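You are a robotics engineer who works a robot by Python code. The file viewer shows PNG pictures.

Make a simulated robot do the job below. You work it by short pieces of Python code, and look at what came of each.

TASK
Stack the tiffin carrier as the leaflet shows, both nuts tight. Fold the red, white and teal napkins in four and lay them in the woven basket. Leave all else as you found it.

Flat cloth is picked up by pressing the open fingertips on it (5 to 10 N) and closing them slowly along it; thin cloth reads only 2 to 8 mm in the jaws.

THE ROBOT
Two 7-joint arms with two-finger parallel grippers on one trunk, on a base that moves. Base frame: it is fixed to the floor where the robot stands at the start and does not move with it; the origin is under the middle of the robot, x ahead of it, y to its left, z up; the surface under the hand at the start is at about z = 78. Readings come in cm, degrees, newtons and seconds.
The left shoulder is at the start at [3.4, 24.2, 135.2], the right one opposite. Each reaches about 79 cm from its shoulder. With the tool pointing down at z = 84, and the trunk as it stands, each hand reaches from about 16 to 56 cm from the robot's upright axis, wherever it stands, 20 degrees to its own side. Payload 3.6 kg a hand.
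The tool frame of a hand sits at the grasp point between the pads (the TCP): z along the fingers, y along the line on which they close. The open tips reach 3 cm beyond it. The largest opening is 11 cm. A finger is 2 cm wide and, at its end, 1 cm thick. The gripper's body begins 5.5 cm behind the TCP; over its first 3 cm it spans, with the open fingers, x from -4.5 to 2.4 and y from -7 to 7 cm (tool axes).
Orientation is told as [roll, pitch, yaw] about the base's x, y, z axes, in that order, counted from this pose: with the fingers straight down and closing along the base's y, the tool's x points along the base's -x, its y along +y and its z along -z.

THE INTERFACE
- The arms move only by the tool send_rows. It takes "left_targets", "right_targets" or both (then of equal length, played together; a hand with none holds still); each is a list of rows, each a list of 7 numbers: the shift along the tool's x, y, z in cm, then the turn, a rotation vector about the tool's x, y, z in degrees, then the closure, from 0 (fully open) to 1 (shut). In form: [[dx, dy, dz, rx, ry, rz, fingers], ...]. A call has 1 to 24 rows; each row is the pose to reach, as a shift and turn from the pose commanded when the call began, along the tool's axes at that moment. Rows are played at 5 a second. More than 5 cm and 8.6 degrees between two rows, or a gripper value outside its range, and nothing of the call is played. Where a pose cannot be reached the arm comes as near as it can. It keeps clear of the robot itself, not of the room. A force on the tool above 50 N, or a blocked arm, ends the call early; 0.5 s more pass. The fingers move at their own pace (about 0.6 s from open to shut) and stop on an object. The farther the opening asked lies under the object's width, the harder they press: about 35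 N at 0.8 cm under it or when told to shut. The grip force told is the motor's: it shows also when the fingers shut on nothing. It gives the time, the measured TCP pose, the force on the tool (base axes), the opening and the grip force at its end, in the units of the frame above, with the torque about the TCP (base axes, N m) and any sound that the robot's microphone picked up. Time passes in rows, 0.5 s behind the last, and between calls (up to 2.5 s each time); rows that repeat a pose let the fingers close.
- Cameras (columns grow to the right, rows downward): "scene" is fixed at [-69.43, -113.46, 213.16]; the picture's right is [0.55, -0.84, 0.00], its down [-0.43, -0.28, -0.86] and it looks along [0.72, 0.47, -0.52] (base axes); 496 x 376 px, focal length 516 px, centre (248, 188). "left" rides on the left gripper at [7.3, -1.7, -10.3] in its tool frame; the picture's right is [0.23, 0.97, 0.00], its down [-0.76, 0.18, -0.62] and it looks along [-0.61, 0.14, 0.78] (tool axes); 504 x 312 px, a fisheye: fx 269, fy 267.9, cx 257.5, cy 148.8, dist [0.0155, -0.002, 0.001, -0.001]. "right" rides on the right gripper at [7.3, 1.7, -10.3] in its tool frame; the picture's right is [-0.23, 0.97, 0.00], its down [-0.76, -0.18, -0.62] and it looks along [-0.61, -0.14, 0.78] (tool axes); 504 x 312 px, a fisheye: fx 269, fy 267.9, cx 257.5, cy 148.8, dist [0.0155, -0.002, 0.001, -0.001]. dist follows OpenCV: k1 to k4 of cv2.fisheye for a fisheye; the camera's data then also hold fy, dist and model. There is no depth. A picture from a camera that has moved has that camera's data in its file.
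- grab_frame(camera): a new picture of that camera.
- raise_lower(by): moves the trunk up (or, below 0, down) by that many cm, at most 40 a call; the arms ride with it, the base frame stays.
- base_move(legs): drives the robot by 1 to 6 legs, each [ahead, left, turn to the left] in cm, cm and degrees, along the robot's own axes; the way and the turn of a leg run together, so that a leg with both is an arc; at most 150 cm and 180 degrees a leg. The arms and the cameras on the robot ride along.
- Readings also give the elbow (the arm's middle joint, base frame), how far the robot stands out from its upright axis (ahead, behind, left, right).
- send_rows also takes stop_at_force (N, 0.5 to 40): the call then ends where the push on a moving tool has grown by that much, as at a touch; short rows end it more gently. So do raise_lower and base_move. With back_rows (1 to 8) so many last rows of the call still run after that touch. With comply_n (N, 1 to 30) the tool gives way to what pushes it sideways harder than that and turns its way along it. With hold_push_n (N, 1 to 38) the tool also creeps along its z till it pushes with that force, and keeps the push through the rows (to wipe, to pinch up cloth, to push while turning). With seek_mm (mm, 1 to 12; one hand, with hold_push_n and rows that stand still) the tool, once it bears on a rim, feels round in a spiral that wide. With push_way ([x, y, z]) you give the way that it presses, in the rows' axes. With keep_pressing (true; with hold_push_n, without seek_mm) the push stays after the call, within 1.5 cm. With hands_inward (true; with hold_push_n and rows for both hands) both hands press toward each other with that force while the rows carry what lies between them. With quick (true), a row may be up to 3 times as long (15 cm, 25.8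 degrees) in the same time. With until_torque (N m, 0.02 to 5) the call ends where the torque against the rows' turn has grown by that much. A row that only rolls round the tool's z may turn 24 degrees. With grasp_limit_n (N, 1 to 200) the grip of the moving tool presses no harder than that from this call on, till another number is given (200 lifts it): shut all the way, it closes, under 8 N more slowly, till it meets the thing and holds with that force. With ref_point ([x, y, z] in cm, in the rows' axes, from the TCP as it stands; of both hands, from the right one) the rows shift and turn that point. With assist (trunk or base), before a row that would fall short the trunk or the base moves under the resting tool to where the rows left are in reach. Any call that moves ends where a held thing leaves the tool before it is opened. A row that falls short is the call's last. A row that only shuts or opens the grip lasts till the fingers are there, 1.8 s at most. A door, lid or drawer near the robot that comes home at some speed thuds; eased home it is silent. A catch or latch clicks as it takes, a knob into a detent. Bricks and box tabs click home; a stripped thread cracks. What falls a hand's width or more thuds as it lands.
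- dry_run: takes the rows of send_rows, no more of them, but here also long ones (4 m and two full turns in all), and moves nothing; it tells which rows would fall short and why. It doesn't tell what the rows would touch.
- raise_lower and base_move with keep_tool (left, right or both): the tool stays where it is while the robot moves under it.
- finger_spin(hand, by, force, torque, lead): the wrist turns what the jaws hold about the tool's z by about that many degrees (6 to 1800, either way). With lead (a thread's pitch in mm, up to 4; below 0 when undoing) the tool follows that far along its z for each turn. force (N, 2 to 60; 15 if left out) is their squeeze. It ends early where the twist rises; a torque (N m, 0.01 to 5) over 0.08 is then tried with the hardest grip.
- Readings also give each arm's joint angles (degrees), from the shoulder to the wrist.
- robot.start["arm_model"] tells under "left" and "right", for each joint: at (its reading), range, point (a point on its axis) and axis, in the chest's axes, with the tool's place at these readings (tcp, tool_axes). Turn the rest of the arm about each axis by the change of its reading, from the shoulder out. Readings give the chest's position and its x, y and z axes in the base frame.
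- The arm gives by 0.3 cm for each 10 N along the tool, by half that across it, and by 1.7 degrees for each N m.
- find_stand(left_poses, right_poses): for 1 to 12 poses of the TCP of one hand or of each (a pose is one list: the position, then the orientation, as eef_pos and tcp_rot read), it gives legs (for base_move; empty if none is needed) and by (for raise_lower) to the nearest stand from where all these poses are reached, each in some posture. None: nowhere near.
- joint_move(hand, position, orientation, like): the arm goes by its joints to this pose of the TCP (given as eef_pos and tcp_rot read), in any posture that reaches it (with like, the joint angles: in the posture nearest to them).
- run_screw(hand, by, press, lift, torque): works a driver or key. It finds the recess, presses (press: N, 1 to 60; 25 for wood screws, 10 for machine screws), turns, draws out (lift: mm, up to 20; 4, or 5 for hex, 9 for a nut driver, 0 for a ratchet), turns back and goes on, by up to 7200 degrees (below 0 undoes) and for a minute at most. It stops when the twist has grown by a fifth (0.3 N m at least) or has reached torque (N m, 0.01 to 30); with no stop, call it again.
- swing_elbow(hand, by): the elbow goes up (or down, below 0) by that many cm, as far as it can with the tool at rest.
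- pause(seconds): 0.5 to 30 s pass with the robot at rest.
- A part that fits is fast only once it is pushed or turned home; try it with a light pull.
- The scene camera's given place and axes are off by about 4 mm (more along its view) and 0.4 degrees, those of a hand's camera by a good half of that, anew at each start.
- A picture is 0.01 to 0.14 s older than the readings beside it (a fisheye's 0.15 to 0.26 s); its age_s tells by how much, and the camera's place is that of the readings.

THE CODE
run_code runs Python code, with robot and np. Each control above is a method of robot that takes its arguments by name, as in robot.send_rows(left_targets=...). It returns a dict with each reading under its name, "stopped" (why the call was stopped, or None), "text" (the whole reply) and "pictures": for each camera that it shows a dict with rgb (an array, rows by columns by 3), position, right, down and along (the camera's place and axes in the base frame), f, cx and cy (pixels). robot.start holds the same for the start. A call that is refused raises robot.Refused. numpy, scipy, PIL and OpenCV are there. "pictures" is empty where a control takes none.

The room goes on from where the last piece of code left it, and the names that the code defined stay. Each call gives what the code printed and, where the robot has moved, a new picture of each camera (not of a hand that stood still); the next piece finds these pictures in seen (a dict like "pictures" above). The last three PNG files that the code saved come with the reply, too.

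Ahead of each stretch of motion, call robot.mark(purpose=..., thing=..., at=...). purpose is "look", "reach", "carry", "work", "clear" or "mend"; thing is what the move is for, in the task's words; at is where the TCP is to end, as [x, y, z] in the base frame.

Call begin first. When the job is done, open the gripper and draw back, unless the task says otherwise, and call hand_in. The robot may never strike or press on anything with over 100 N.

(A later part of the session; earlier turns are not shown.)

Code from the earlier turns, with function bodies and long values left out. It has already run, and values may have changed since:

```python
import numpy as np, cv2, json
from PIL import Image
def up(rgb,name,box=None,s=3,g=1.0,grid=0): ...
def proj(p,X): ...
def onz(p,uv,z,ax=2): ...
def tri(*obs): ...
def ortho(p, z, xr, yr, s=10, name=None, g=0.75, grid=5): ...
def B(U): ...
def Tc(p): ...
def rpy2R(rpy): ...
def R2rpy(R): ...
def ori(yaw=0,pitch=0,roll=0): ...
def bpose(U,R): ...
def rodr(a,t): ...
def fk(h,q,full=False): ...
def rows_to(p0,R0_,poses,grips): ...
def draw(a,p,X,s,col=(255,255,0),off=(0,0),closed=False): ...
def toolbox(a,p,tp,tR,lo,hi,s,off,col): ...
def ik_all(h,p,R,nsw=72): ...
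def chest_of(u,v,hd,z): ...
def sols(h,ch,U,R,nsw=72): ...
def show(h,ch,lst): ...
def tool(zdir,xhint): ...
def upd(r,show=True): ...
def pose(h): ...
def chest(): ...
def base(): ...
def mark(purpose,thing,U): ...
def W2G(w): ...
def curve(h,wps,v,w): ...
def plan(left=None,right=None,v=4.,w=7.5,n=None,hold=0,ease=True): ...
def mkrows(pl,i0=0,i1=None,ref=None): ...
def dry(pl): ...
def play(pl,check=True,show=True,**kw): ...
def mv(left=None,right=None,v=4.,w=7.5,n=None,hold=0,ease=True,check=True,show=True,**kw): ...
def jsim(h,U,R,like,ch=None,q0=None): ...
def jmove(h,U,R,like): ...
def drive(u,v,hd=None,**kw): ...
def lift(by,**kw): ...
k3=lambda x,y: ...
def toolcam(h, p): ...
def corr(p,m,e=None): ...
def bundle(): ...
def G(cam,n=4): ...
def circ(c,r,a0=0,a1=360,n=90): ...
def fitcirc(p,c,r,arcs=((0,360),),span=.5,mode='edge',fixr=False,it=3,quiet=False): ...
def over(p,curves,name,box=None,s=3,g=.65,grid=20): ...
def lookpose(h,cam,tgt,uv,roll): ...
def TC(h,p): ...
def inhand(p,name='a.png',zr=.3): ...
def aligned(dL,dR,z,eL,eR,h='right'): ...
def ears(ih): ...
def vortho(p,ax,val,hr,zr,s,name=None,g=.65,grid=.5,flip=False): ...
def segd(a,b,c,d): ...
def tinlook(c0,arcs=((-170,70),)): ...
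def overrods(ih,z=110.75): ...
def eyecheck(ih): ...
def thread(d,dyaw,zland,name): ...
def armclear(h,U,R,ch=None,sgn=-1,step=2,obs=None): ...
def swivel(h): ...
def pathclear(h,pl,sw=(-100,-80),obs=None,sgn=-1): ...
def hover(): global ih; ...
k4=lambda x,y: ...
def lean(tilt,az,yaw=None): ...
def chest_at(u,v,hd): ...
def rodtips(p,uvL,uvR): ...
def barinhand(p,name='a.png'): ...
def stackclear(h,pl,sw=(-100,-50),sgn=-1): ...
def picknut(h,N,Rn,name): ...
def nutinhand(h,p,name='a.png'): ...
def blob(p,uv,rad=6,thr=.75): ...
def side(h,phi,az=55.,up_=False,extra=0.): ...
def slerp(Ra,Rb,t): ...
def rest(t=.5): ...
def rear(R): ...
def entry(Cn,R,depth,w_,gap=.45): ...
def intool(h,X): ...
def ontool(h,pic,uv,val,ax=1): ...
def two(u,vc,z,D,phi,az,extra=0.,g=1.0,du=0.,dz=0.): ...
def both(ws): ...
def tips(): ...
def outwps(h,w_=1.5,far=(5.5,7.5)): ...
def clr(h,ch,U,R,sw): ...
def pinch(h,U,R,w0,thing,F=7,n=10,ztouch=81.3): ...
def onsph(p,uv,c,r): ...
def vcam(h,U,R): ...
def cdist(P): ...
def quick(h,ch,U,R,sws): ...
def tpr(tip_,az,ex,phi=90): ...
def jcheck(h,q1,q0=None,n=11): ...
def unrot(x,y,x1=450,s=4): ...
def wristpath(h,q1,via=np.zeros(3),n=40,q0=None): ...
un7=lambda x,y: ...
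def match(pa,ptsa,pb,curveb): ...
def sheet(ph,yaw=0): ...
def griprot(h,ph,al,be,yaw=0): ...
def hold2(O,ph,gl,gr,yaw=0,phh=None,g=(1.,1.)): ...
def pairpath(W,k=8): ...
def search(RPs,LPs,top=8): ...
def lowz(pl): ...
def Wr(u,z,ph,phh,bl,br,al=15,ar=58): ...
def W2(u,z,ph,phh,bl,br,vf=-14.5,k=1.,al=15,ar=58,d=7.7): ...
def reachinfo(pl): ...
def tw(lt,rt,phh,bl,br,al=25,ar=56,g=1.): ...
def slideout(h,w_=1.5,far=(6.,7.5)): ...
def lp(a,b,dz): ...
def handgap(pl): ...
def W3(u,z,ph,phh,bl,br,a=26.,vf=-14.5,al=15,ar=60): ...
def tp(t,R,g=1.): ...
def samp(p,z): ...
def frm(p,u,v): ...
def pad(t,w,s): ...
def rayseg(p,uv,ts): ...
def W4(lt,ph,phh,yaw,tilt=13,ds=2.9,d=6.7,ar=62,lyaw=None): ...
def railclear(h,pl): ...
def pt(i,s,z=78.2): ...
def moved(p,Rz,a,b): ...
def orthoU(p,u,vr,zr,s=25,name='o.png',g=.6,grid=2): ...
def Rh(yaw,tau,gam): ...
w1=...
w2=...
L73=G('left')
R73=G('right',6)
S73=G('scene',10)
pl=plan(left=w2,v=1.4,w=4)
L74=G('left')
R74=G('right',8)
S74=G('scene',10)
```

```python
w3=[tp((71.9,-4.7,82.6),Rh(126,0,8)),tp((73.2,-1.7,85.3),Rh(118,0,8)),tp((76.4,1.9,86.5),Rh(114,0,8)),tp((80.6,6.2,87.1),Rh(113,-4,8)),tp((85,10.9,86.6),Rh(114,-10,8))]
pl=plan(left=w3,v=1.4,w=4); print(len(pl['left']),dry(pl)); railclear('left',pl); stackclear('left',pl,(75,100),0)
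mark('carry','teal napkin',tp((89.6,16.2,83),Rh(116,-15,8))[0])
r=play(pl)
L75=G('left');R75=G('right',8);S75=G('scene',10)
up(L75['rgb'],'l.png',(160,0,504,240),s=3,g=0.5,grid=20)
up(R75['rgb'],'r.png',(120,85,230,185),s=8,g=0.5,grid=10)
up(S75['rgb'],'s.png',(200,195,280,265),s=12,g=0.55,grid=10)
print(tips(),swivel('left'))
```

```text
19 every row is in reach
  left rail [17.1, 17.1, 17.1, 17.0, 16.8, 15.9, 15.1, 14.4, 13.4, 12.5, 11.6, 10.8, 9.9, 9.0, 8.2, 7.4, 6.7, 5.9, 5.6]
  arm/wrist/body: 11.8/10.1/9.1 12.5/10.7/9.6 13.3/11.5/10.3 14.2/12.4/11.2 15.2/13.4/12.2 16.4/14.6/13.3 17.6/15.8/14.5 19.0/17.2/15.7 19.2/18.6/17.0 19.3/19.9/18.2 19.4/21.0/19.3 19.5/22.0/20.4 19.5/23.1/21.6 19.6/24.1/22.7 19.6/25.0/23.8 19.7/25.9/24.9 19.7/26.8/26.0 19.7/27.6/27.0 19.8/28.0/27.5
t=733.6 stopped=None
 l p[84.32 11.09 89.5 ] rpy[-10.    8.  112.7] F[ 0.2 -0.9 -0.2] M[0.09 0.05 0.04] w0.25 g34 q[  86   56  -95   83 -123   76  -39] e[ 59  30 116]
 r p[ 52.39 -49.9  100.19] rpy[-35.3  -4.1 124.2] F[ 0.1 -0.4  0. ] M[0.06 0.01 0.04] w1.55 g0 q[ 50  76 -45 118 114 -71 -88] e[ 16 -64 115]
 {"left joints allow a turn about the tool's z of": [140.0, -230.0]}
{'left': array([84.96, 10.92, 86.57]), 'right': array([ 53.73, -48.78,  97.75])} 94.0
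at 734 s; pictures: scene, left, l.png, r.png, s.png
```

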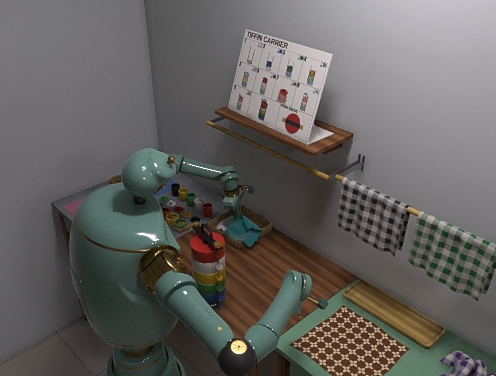

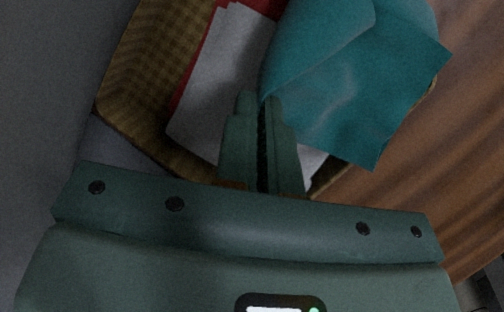

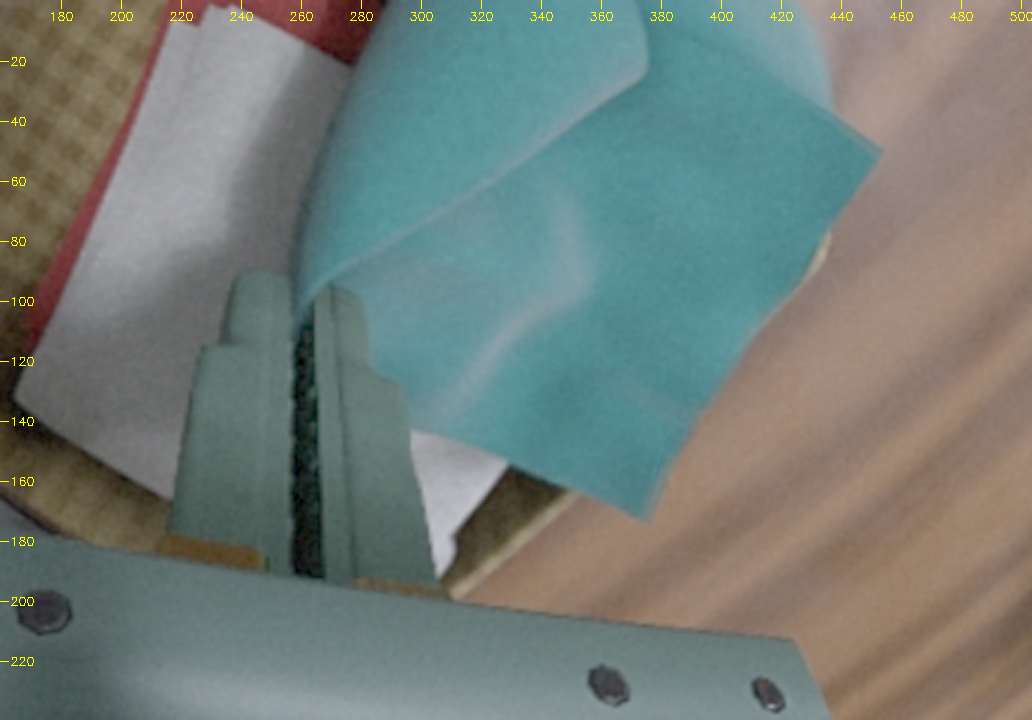

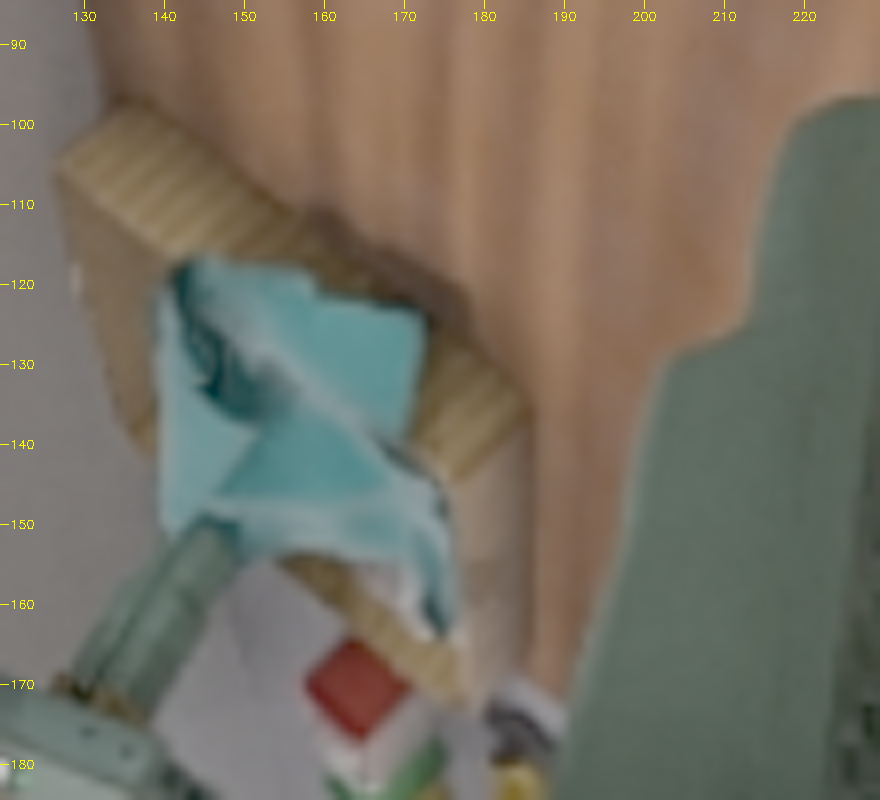

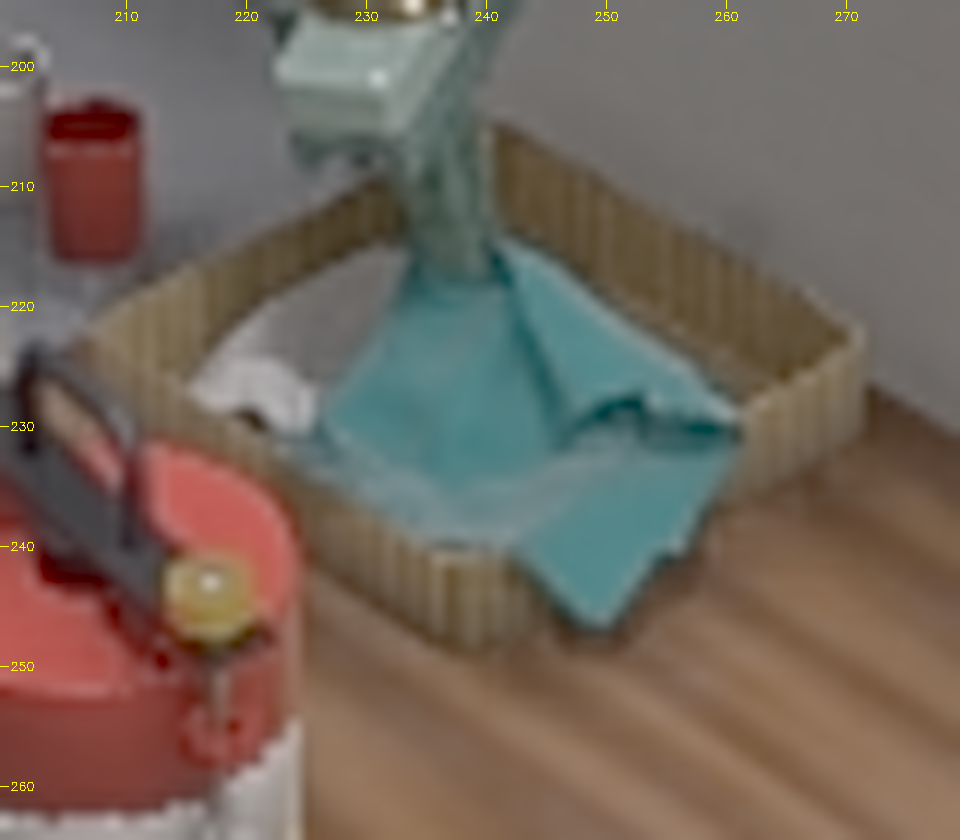

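```python
print('inner corner',tri((R75,(172.5,124)),(S75,(249,247.5))))
print('step',tri((R75,(158.5,120.5)),(S75,(255,240.5))))
print('spine end',tri((R75,(143,116.5)),(S75,(261,230))))
print('outer corner',tri((L75,(453,50)),(S75,(242.5,240))),tri((L75,(453,50)),(R75,(169,141))))
print('fold end',tri((L75,(375,173)),(S75,(222,232))),tri((L75,(375,173)),(R75,(175,164))))
print('pleat',tri((L75,(375,22)),(S75,(246.5,231.5))))
ortho(L75,82.5,(70,98),(-8,24),s=28,name='o.png',g=.5,grid=2)
up(S75['rgb'],'s.png',(216,210,268,252),s=20,g=0.55,grid=5)
up(R75['rgb'],'r.png',(132,110,184,170),s=17,g=0.5,grid=5)
```

```text
inner corner (array([77.99, -2.93, 80.61]), [[1.6, 0.2], [0.6, -0.7]])
step (array([81.55, -2.83, 82.23]), [[1.2, 0.2], [0.5, -0.5]])
spine end (array([87.35, -0.29, 83.16]), [[0.1, 0.0], [0.1, -0.0]])
outer corner (array([76.82, -0.29, 83.26]), [[-0.1, 4.1], [0.7, 0.1]]) (array([77.09, -0.19, 83.86]), [[1.2, 3.9], [-0.5, -1.0]])
fold end (array([74.25, 10.17, 83.26]), [[0.1, -0.3], [-0.0, -0.0]]) (array([74.93,  9.95, 84.47]), [[0.5, 1.8], [-0.1, -0.5]])
pleat (array([82.17,  2.72, 83.38]), [[0.4, 6.3], [1.0, 0.0]])
at 734 s; pictures: o.png, s.png, r.png
```

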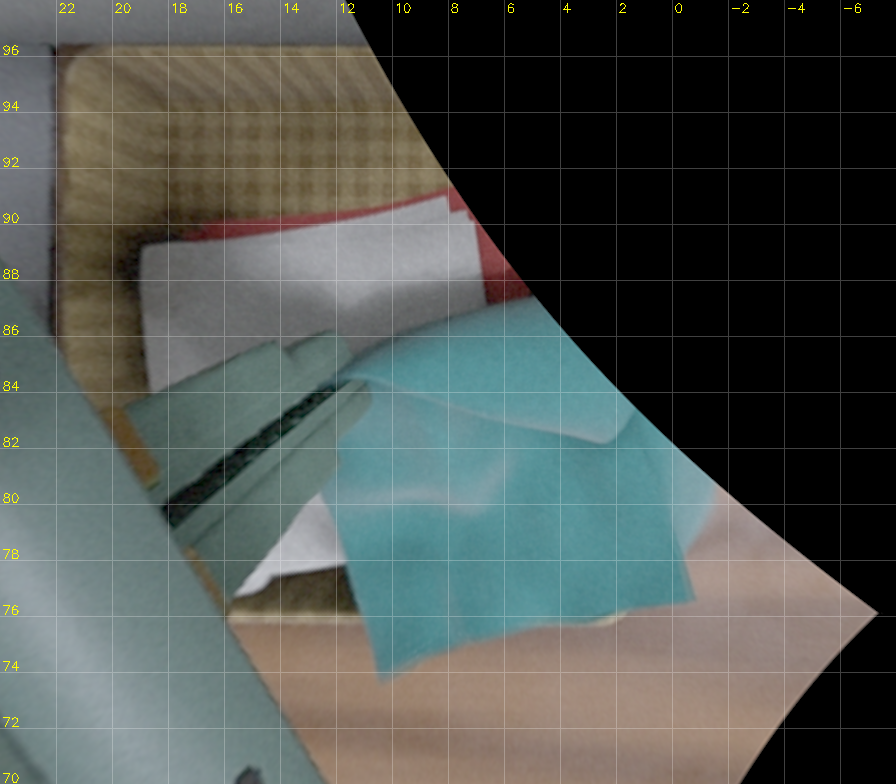

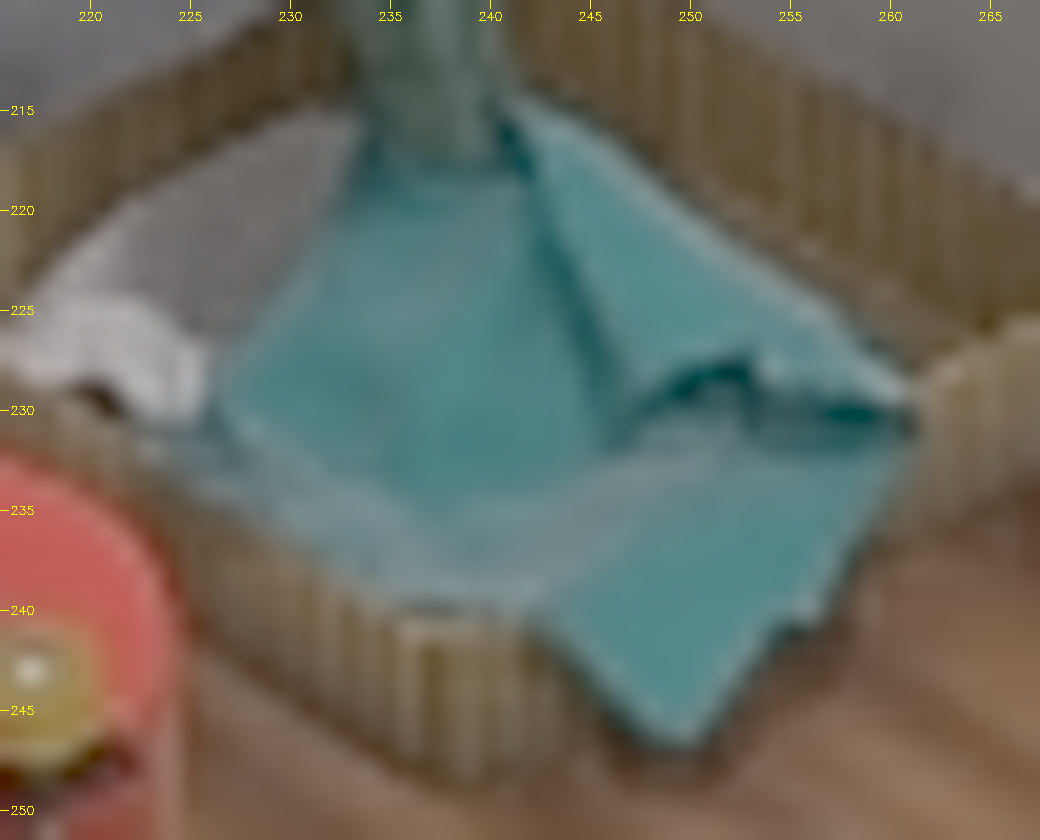

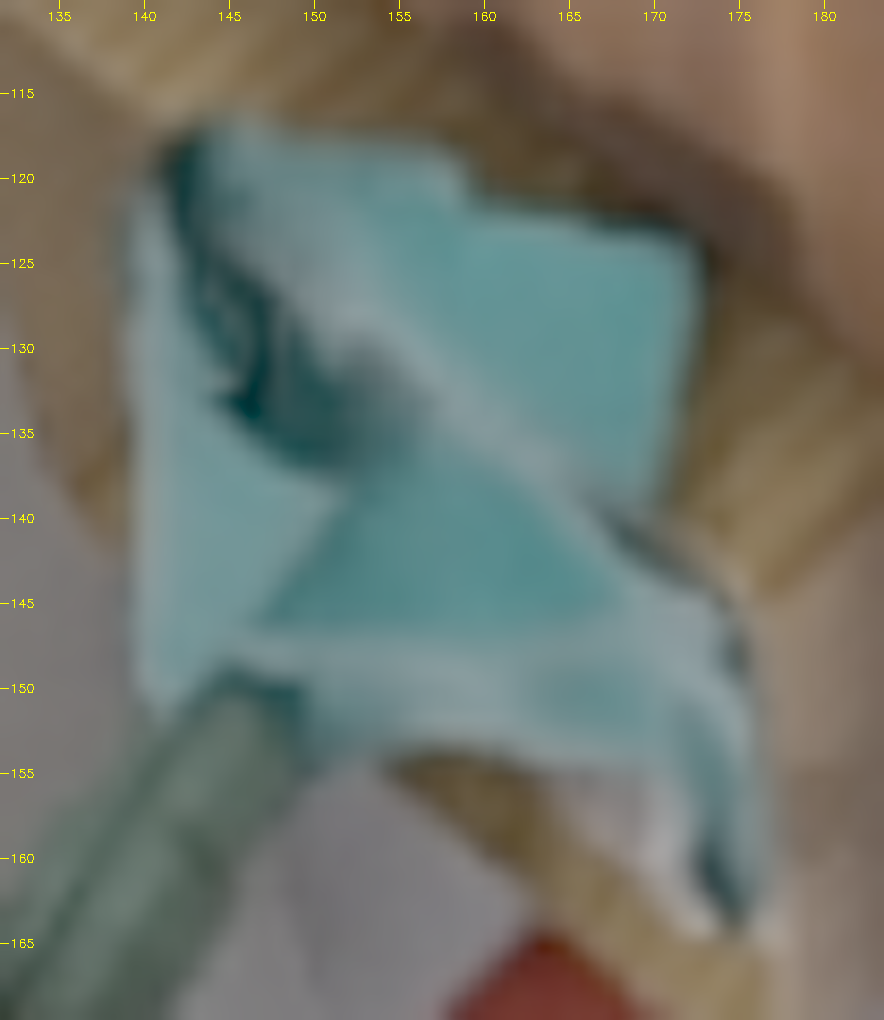

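```python
w4=[tp((87.2,14.6,85.9),Rh(114,-13,8)),tp((88.7,17.3,84.6),Rh(115,-15,8)),tp((89.0,17.9,83.0),Rh(115,-15,8))]
pl=plan(left=w4,v=1.2,w=4); print(len(pl['left']),dry(pl)); railclear('left',pl); lowz(pl)
mark('carry','teal napkin',w4[-1][0])
r=play(pl)
L76=G('left');R76=G('right',8);S76=G('scene',10)
up(L76['rgb'],'l.png',(160,0,504,240),s=3,g=0.5,grid=20)
ortho(L76,82,(70,98),(-4,26),s=28,name='o.png',g=.5,grid=2)
up(S76['rgb'],'s.png',(200,195,280,255),s=13,g=0.55,grid=10)
print(tips())
```

```text
9 every row is in reach
  left rail [5.3, 4.8, 4.4, 3.9, 3.4, 3.0, 2.7, 2.5, 2.4]
  left lowest body z [93.2, 92.9, 92.6, 92.2, 91.8, 91.2, 90.5, 89.5, 89.0]
t=736.3 stopped=None
 l p[88.15 17.94 85.83] rpy[-15.2   7.8 112.8] F[ 0.2 -1.  -0.1] M[0.09 0.05 0.05] w0.25 g33 q[  80   57  -93   71 -121   65  -46] e[ 58  31 114]
 r p[ 52.39 -49.89 100.19] rpy[-35.3  -4.1 124.2] F[ 0.2 -0.4  0. ] M[0.07 0.02 0.05] w1.55 g0 q[ 50  76 -45 118 114 -71 -88] e[ 16 -64 115]
 {"left joints allow a turn about the tool's z of": [130.0, -230.0]}
{'left': array([89.03, 17.88, 82.96]), 'right': array([ 53.72, -48.77,  97.75])}
at 736 s; pictures: scene, left, l.png, o.png, s.png
```

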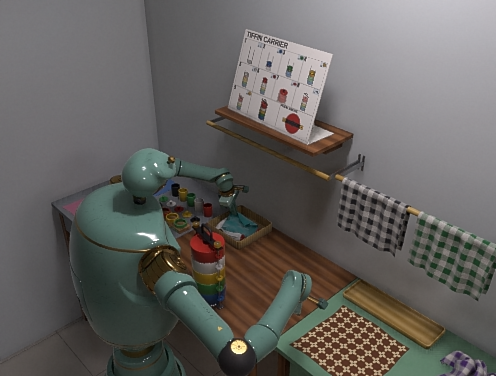

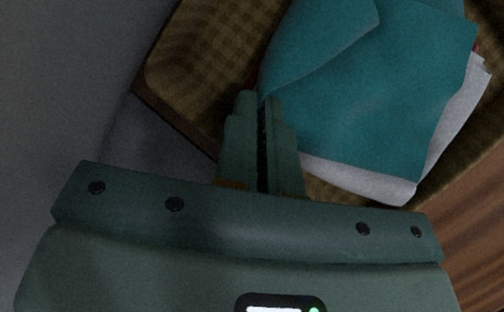

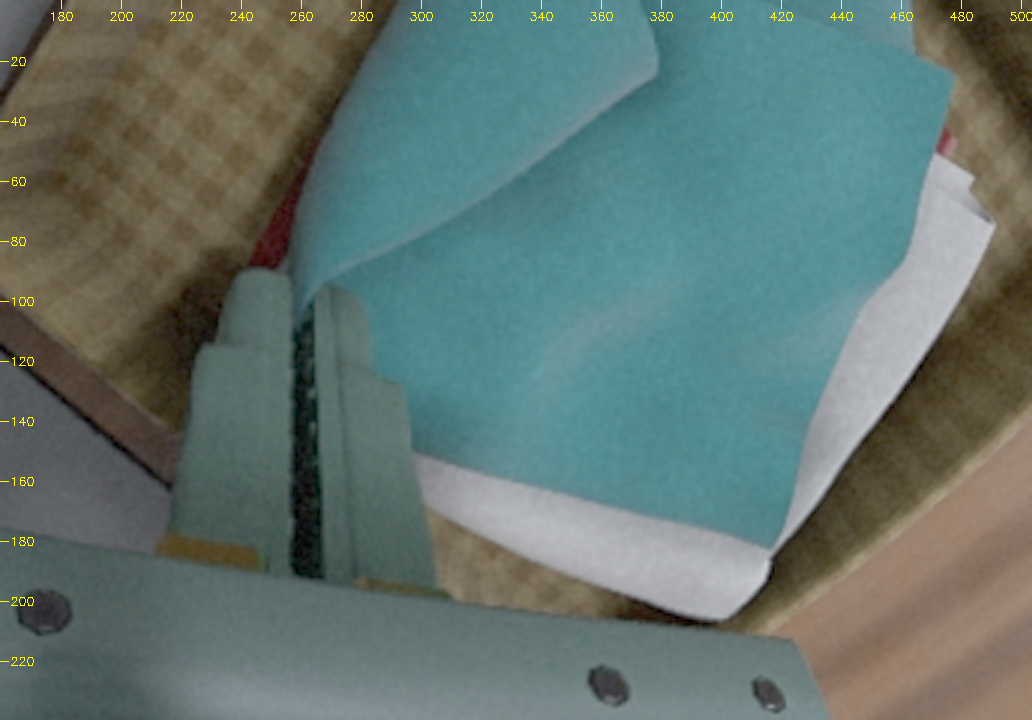

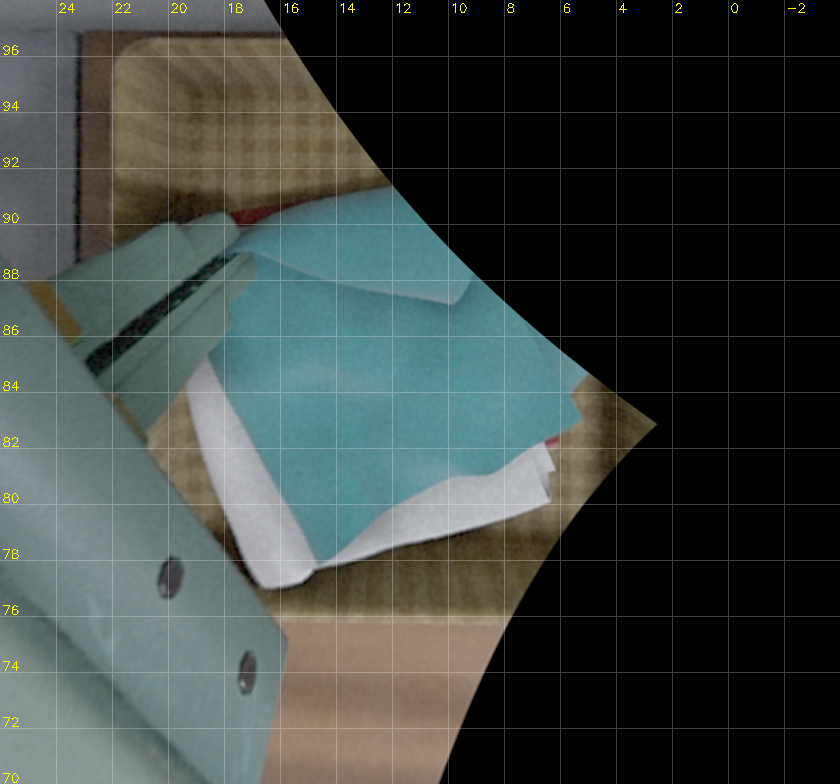

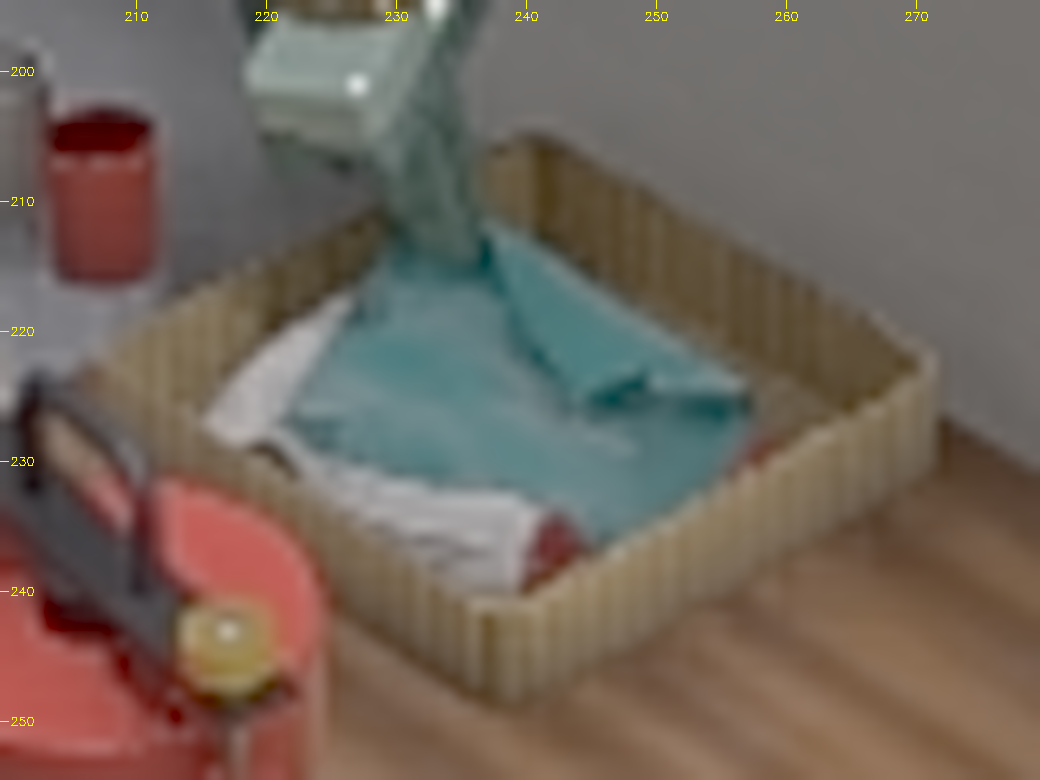

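```python
w5=[tp((88.7,17.7,83.6),Rh(135,-15,11)),tp((88.5,17.5,83.4),Rh(152,-12,16))]
pl=plan(left=w5,v=1.2,w=4.5); print(len(pl['left']),dry(pl)); railclear('left',pl); lowz(pl)
```

```text
10 every row is in reach
  left rail [2.5, 2.7, 3.0, 2.9, 2.7, 2.5, 2.3, 2.3, 2.2, 2.2]
  left lowest body z [89.0, 89.2, 89.3, 89.4, 89.4, 89.4, 89.4, 89.4, 89.3, 89.3]
at 736 s; pictures: scene
```

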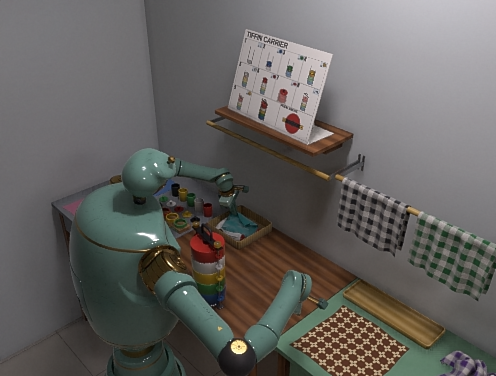

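```python
mark('mend','teal napkin',w5[-1][0])
r=play(pl); rest(.5)
L77=G('left');R77=G('right',8);S77=G('scene',10)
up(L77['rgb'],'l.png',(160,0,504,240),s=3,g=0.5,grid=20)
up(R77['rgb'],'r.png',(120,95,190,175),s=11,g=0.5,grid=10)
up(S77['rgb'],'s.png',(200,195,280,255),s=13,g=0.55,grid=10)
print(tips())
```

```text
t=738.8 stopped=None
 l p[87.47 17.43 86.24] rpy[-12.6  15.8 148.7] F[ 0.1 -0.6 -0.2] M[ 0.07  0.05 -0.01] w0.26 g34 q[  78   58  -89   77 -133   69   -3] e[ 58  31 114]
 r p[ 52.38 -49.88 100.2 ] rpy[-35.3  -4.1 124.2] F[ 0.2 -0.5  0. ] M[0.07 0.02 0.05] w1.55 g0 q[ 50  76 -45 118 114 -71 -88] e[ 16 -64 115]
 {"left joints allow a turn about the tool's z of": [180.0, -200.0]}
{'left': array([88.49, 17.52, 83.43]), 'right': array([ 53.71, -48.76,  97.76])}
at 739 s; pictures: scene, left, l.png, r.png, s.png
```

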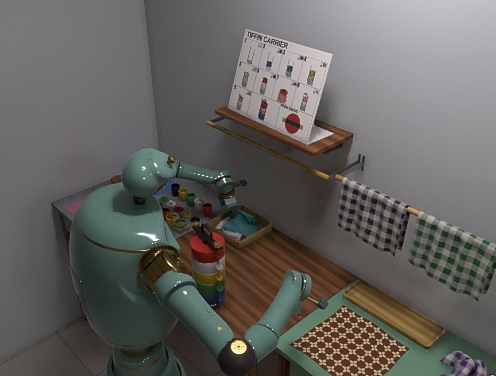

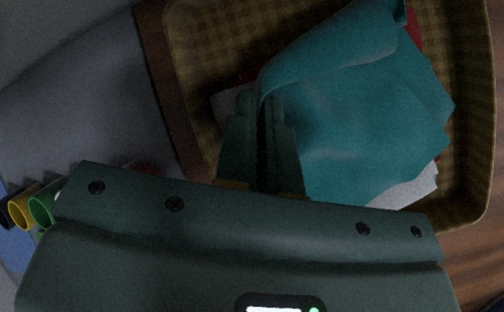

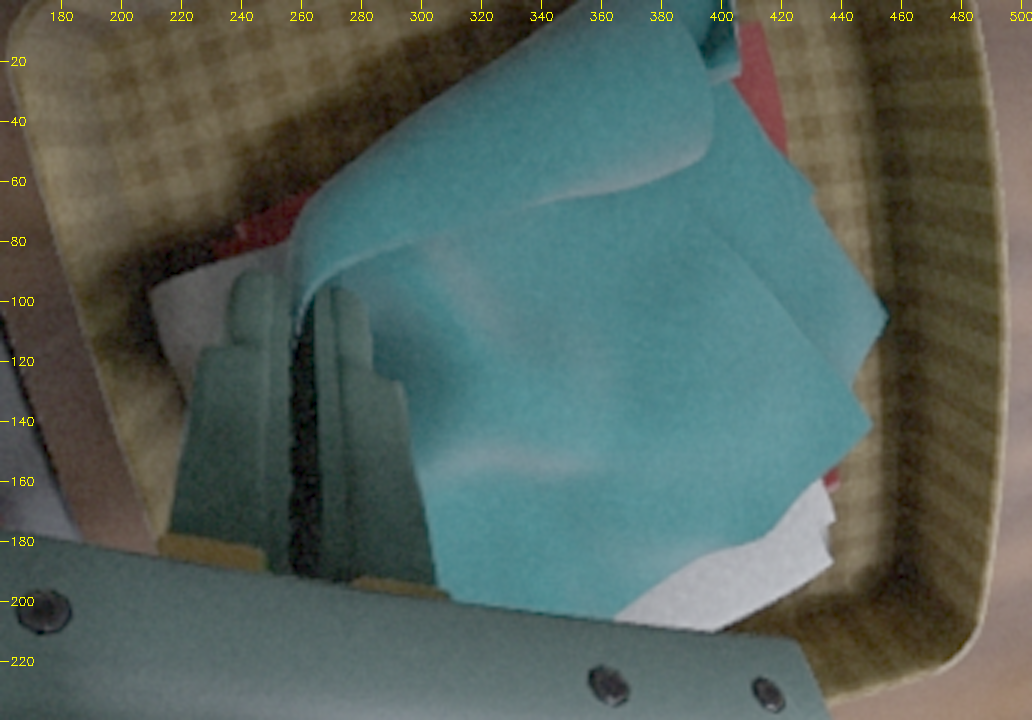

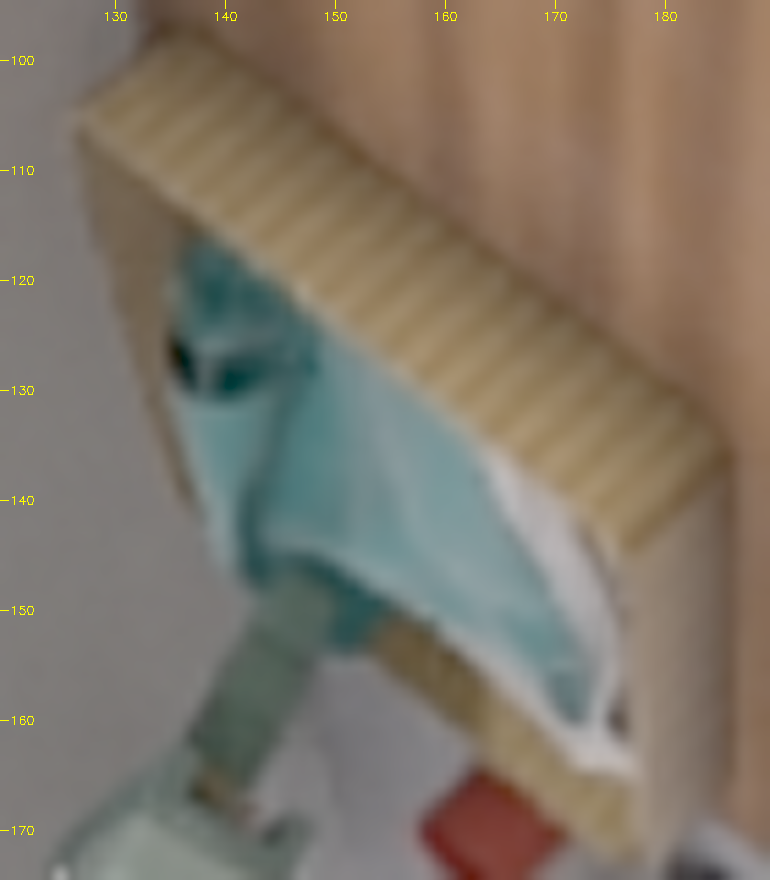

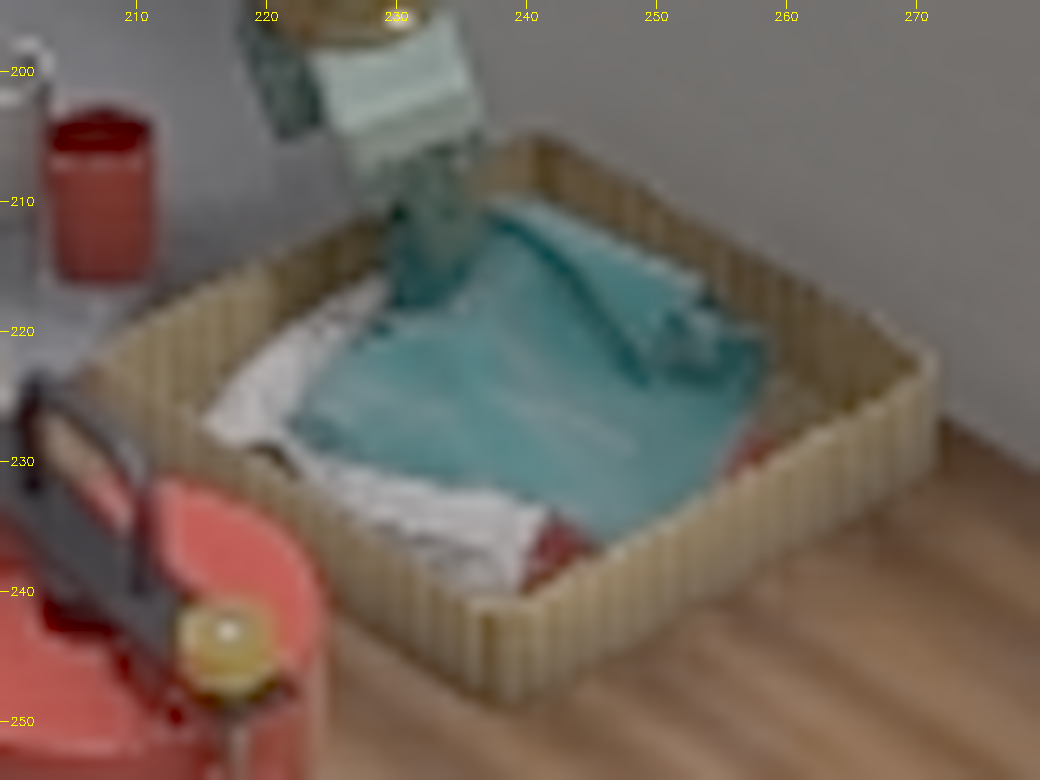

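```python
L78=G('left',6); S78=G('scene',8); R78=G('right',6)
print(tips(), pose('left'))
up(L78['rgb'],'a.png',None,2.4,.7,grid=40)
c=proj(S78,[86,11,82]); print(c)
b=(int(c[0])-45,int(c[1])-40,int(c[0])+45,int(c[1])+30)
up(S78['rgb'],'b.png',b,11,.7,grid=10)
c=proj(R78,[86,11,82]); print(c)
b=(max(0,int(c[0])-60),max(0,int(c[1])-45),min(504,int(c[0])+60),min(312,int(c[1])+45))
up(R78['rgb'],'c.png',b,8,.7,grid=10)
```

```text
{'left': array([88.49, 17.52, 83.43]), 'right': array([ 53.71, -48.76,  97.76])} (array([87.48, 17.38, 86.25]), array([[ 0.82, -0.46,  0.34],
       [-0.5 , -0.86,  0.05],
       [ 0.27, -0.21, -0.94]]))
[240.79 222.57]
[153.76 137.78]
at 739 s; pictures: a.png, b.png, c.png
```

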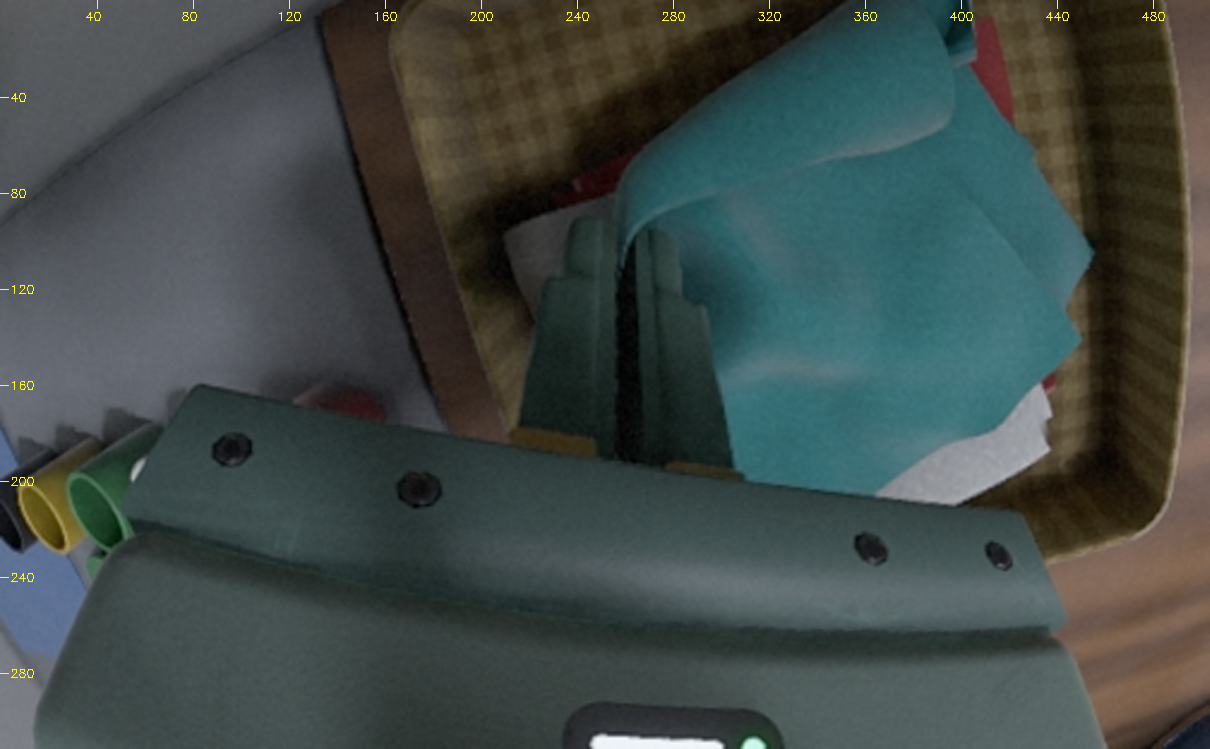

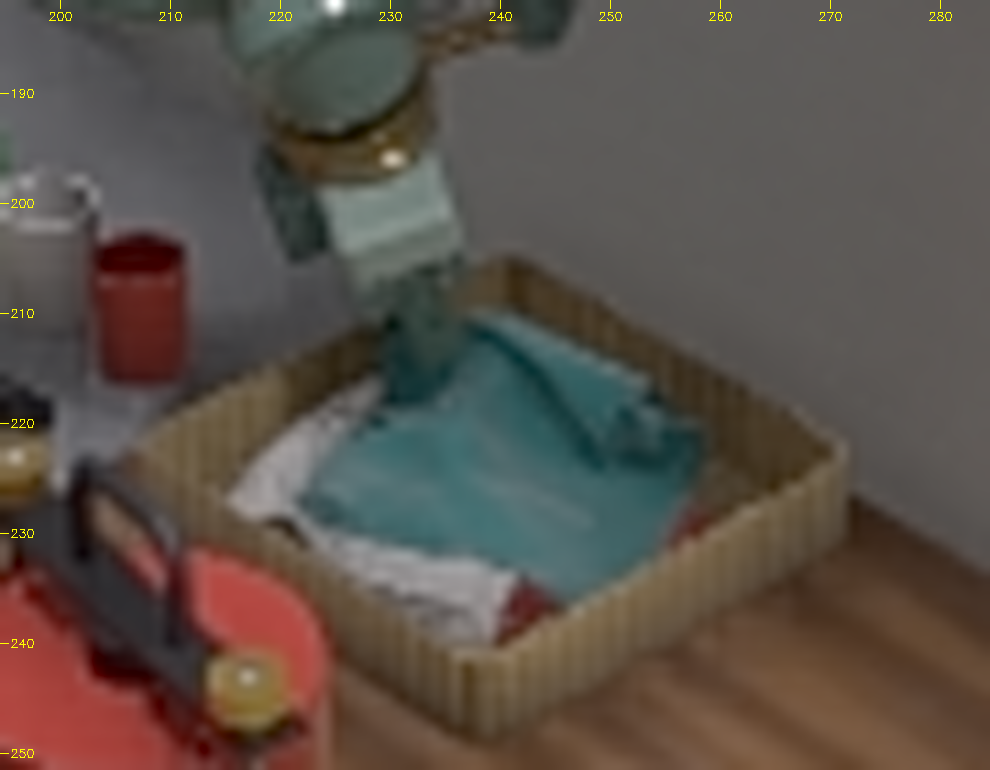

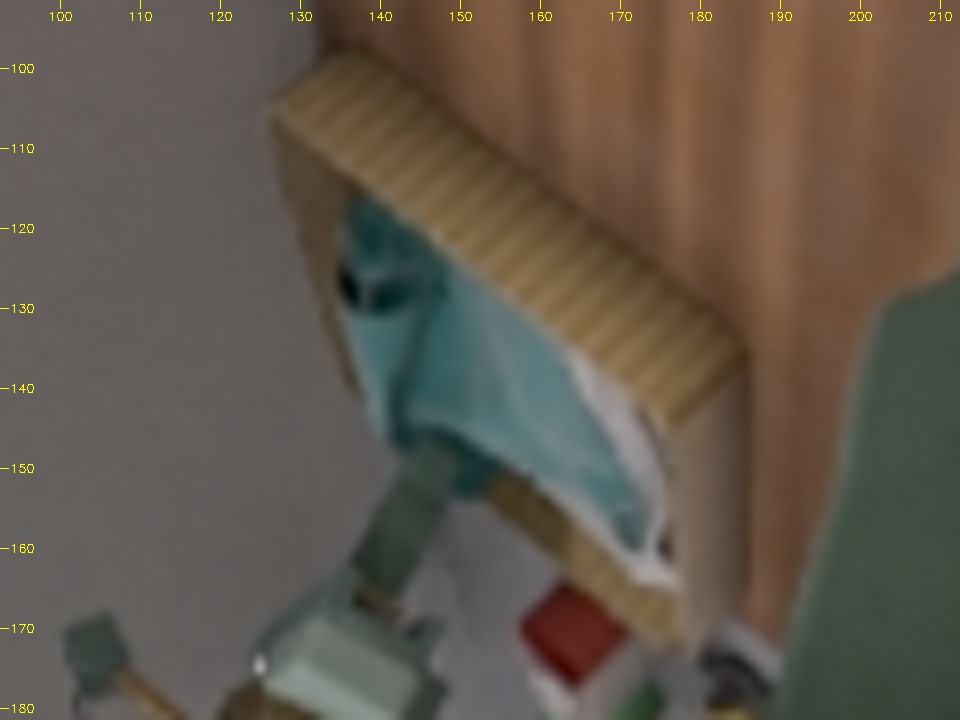

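```python
a=ortho(L78,82.5,(72,98),(-2,24),s=30,g=.7,grid=2)
b=ortho(S78,82.5,(72,98),(-2,24),s=30,g=.7,grid=2)
Image.fromarray(np.hstack([a,b])).save('a.png')
print(L78['position'],R78['position'],S78['position'])
up(L78['rgb'],'b.png',(240,0,470,210),5,.65,grid=20)
for nm,uv in dict(flaptip=(396,48),spinemid=(330,67),crease=(320,28),crease2=(280,60),outer=(449,142),inner=(454,103),b=(404,25)).items():
    print(nm,[onz(L78,np.array(uv,float),z).round(1).tolist() for z in (81,82.5,84)])
```

```text
[90.92 14.62 98.18] [ 50.56 -60.45 106.87] [ -41.08 -126.75  213.19]
flaptip [[90.1, 8.1, 81.0], [90.1, 8.7, 82.5], [90.2, 9.3, 84.0]]
spinemid [[89.6, 12.7, 81.0], [89.8, 12.9, 82.5], [89.9, 13.0, 84.0]]
crease [[92.2, 12.7, 81.0], [92.1, 12.9, 82.5], [92.0, 13.1, 84.0]]
crease2 [[90.8, 15.6, 81.0], [90.8, 15.6, 82.5], [90.8, 15.5, 84.0]]
outer [[82.8, 4.7, 81.0], [83.6, 5.6, 82.5], [84.3, 6.5, 84.0]]
inner [[85.7, 4.2, 81.0], [86.1, 5.1, 82.5], [86.6, 6.0, 84.0]]
b [[91.4, 7.2, 81.0], [91.4, 7.9, 82.5], [91.4, 8.5, 84.0]]
at 739 s; pictures: a.png, b.png
```

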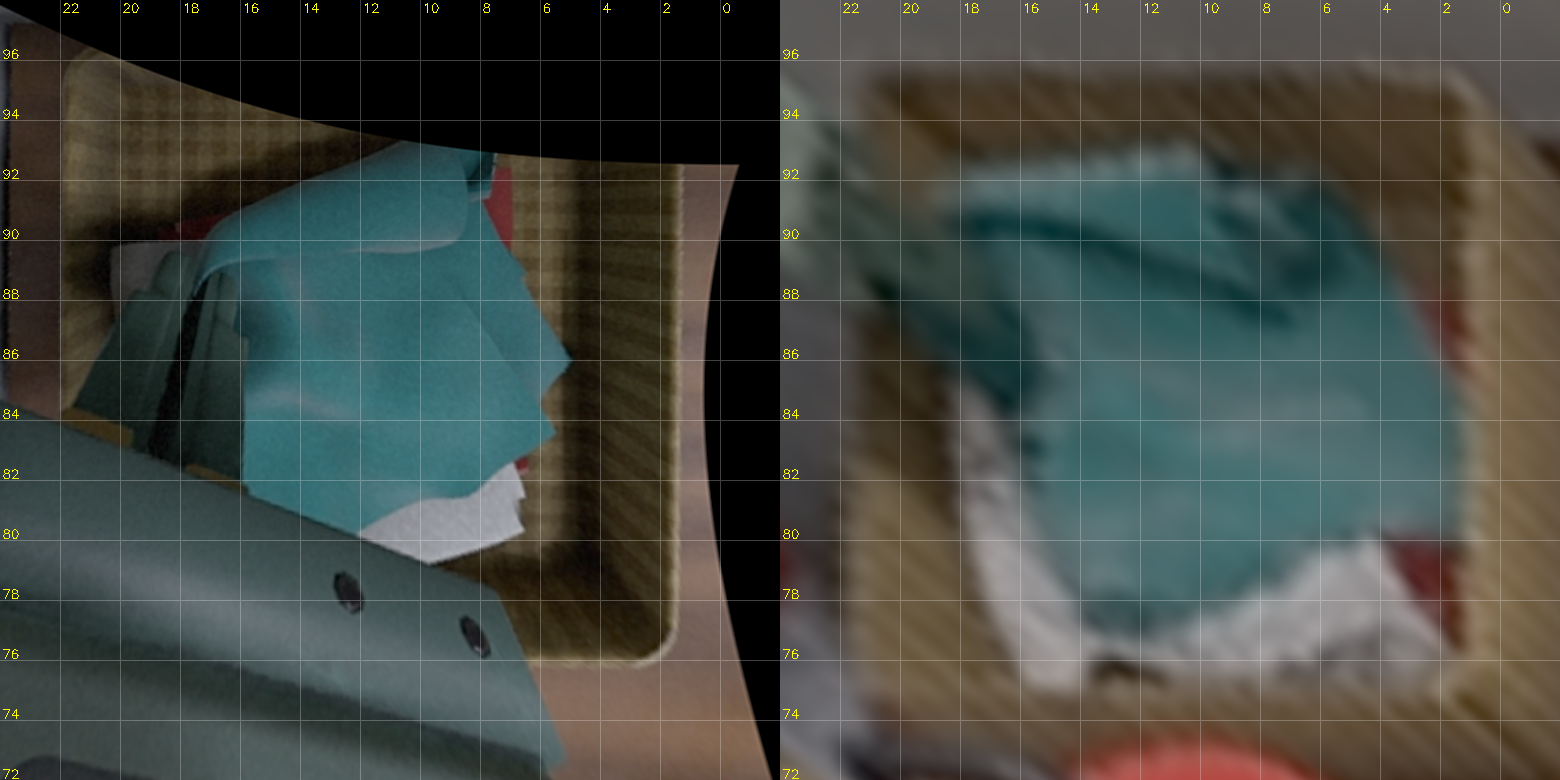

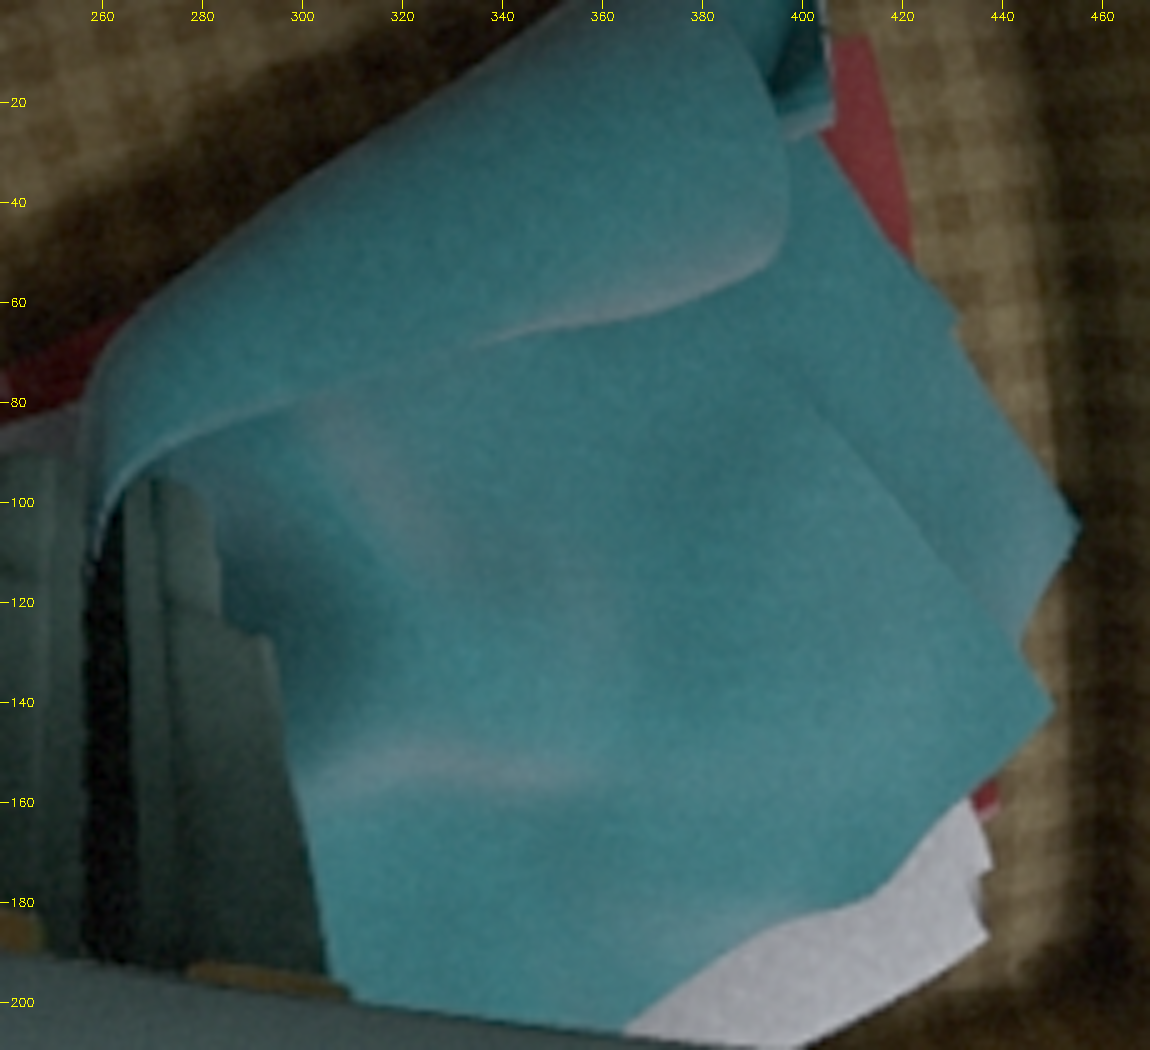

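```python
for yaw,tau,gam in [(165,20,22),(172,22,28),(178,25,30),(170,30,28),(160,25,25)]:
    pl=plan(left=[tp((88.6,18.0,82.7),Rh(yaw,tau,gam))],v=2,w=6)
    print(yaw,tau,gam,len(pl['left']),dry(pl)[:300]); railclear('left',pl)
print(robot.start['arm_model']['left'])
```

```text
165 20 22 7 every row is in reach
  left rail [2.0, 1.7, 1.5, 1.3, 1.2, 1.1, 1.1]
172 22 28 8 every row is in reach
  left rail [2.1, 2.1, 2.2, 2.3, 2.5, 2.8, 3.1, 3.3]
178 25 30 9 every row is in reach
  left rail [2.2, 2.3, 2.4, 2.7, 3.0, 3.4, 3.9, 4.4, 4.6]
170 30 28 9 every row is in reach
  left rail [2.1, 2.0, 2.0, 2.0, 2.1, 2.2, 2.4, 2.6, 2.7]
160 25 25 8 every row is in reach
  left rail [2.0, 1.8, 1.5, 1.3, 1.1, 1.0, 0.9, 0.9]
{'at': [135.36, 2.3, -99.16, 63.88, -94.01, 128.51, -163.01], 'range': [[-66.0, 170.0], [-23.0, 147.0], [-147.0, 147.0], [2.0, 144.0], [-164.0, 164.0], [-164.0, 164.0], [-172.0, 172.0]], 'point': [[1.95, 17.39, 0.02], [1.95, 24.2, 0.02], [8.52, 24.57, 6.68], [24.26, 22.57, 21.97], [29.93, 15.95, 26.13], [38.46, -1.05, 30.8], [38.68, -1.08, 25.3]], 'axis': [[0.0, -1.0, 0.0002], [-0.7118, 0.0001, 0.7024], [-0.7018, -0.0402, -0.7113], [0.6983, 0.1589, -0.698], [-0.4356, 0.868, -0.2382], [0.2305, 0.8308, 0.5065], [-0.0406, 0.0041, 0.9992]], 'slides': [False, False, False, False, False, False, False], 'tcp': [39.23, -1.13, 11.81], 'tool_axes': [[-0.9992, -0.0027, -0.0406], [-0.0025, 1.0, -0.0042], [0.0406, -0.0041, -0.9992]]}
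at 739 s; pictures: scene
```

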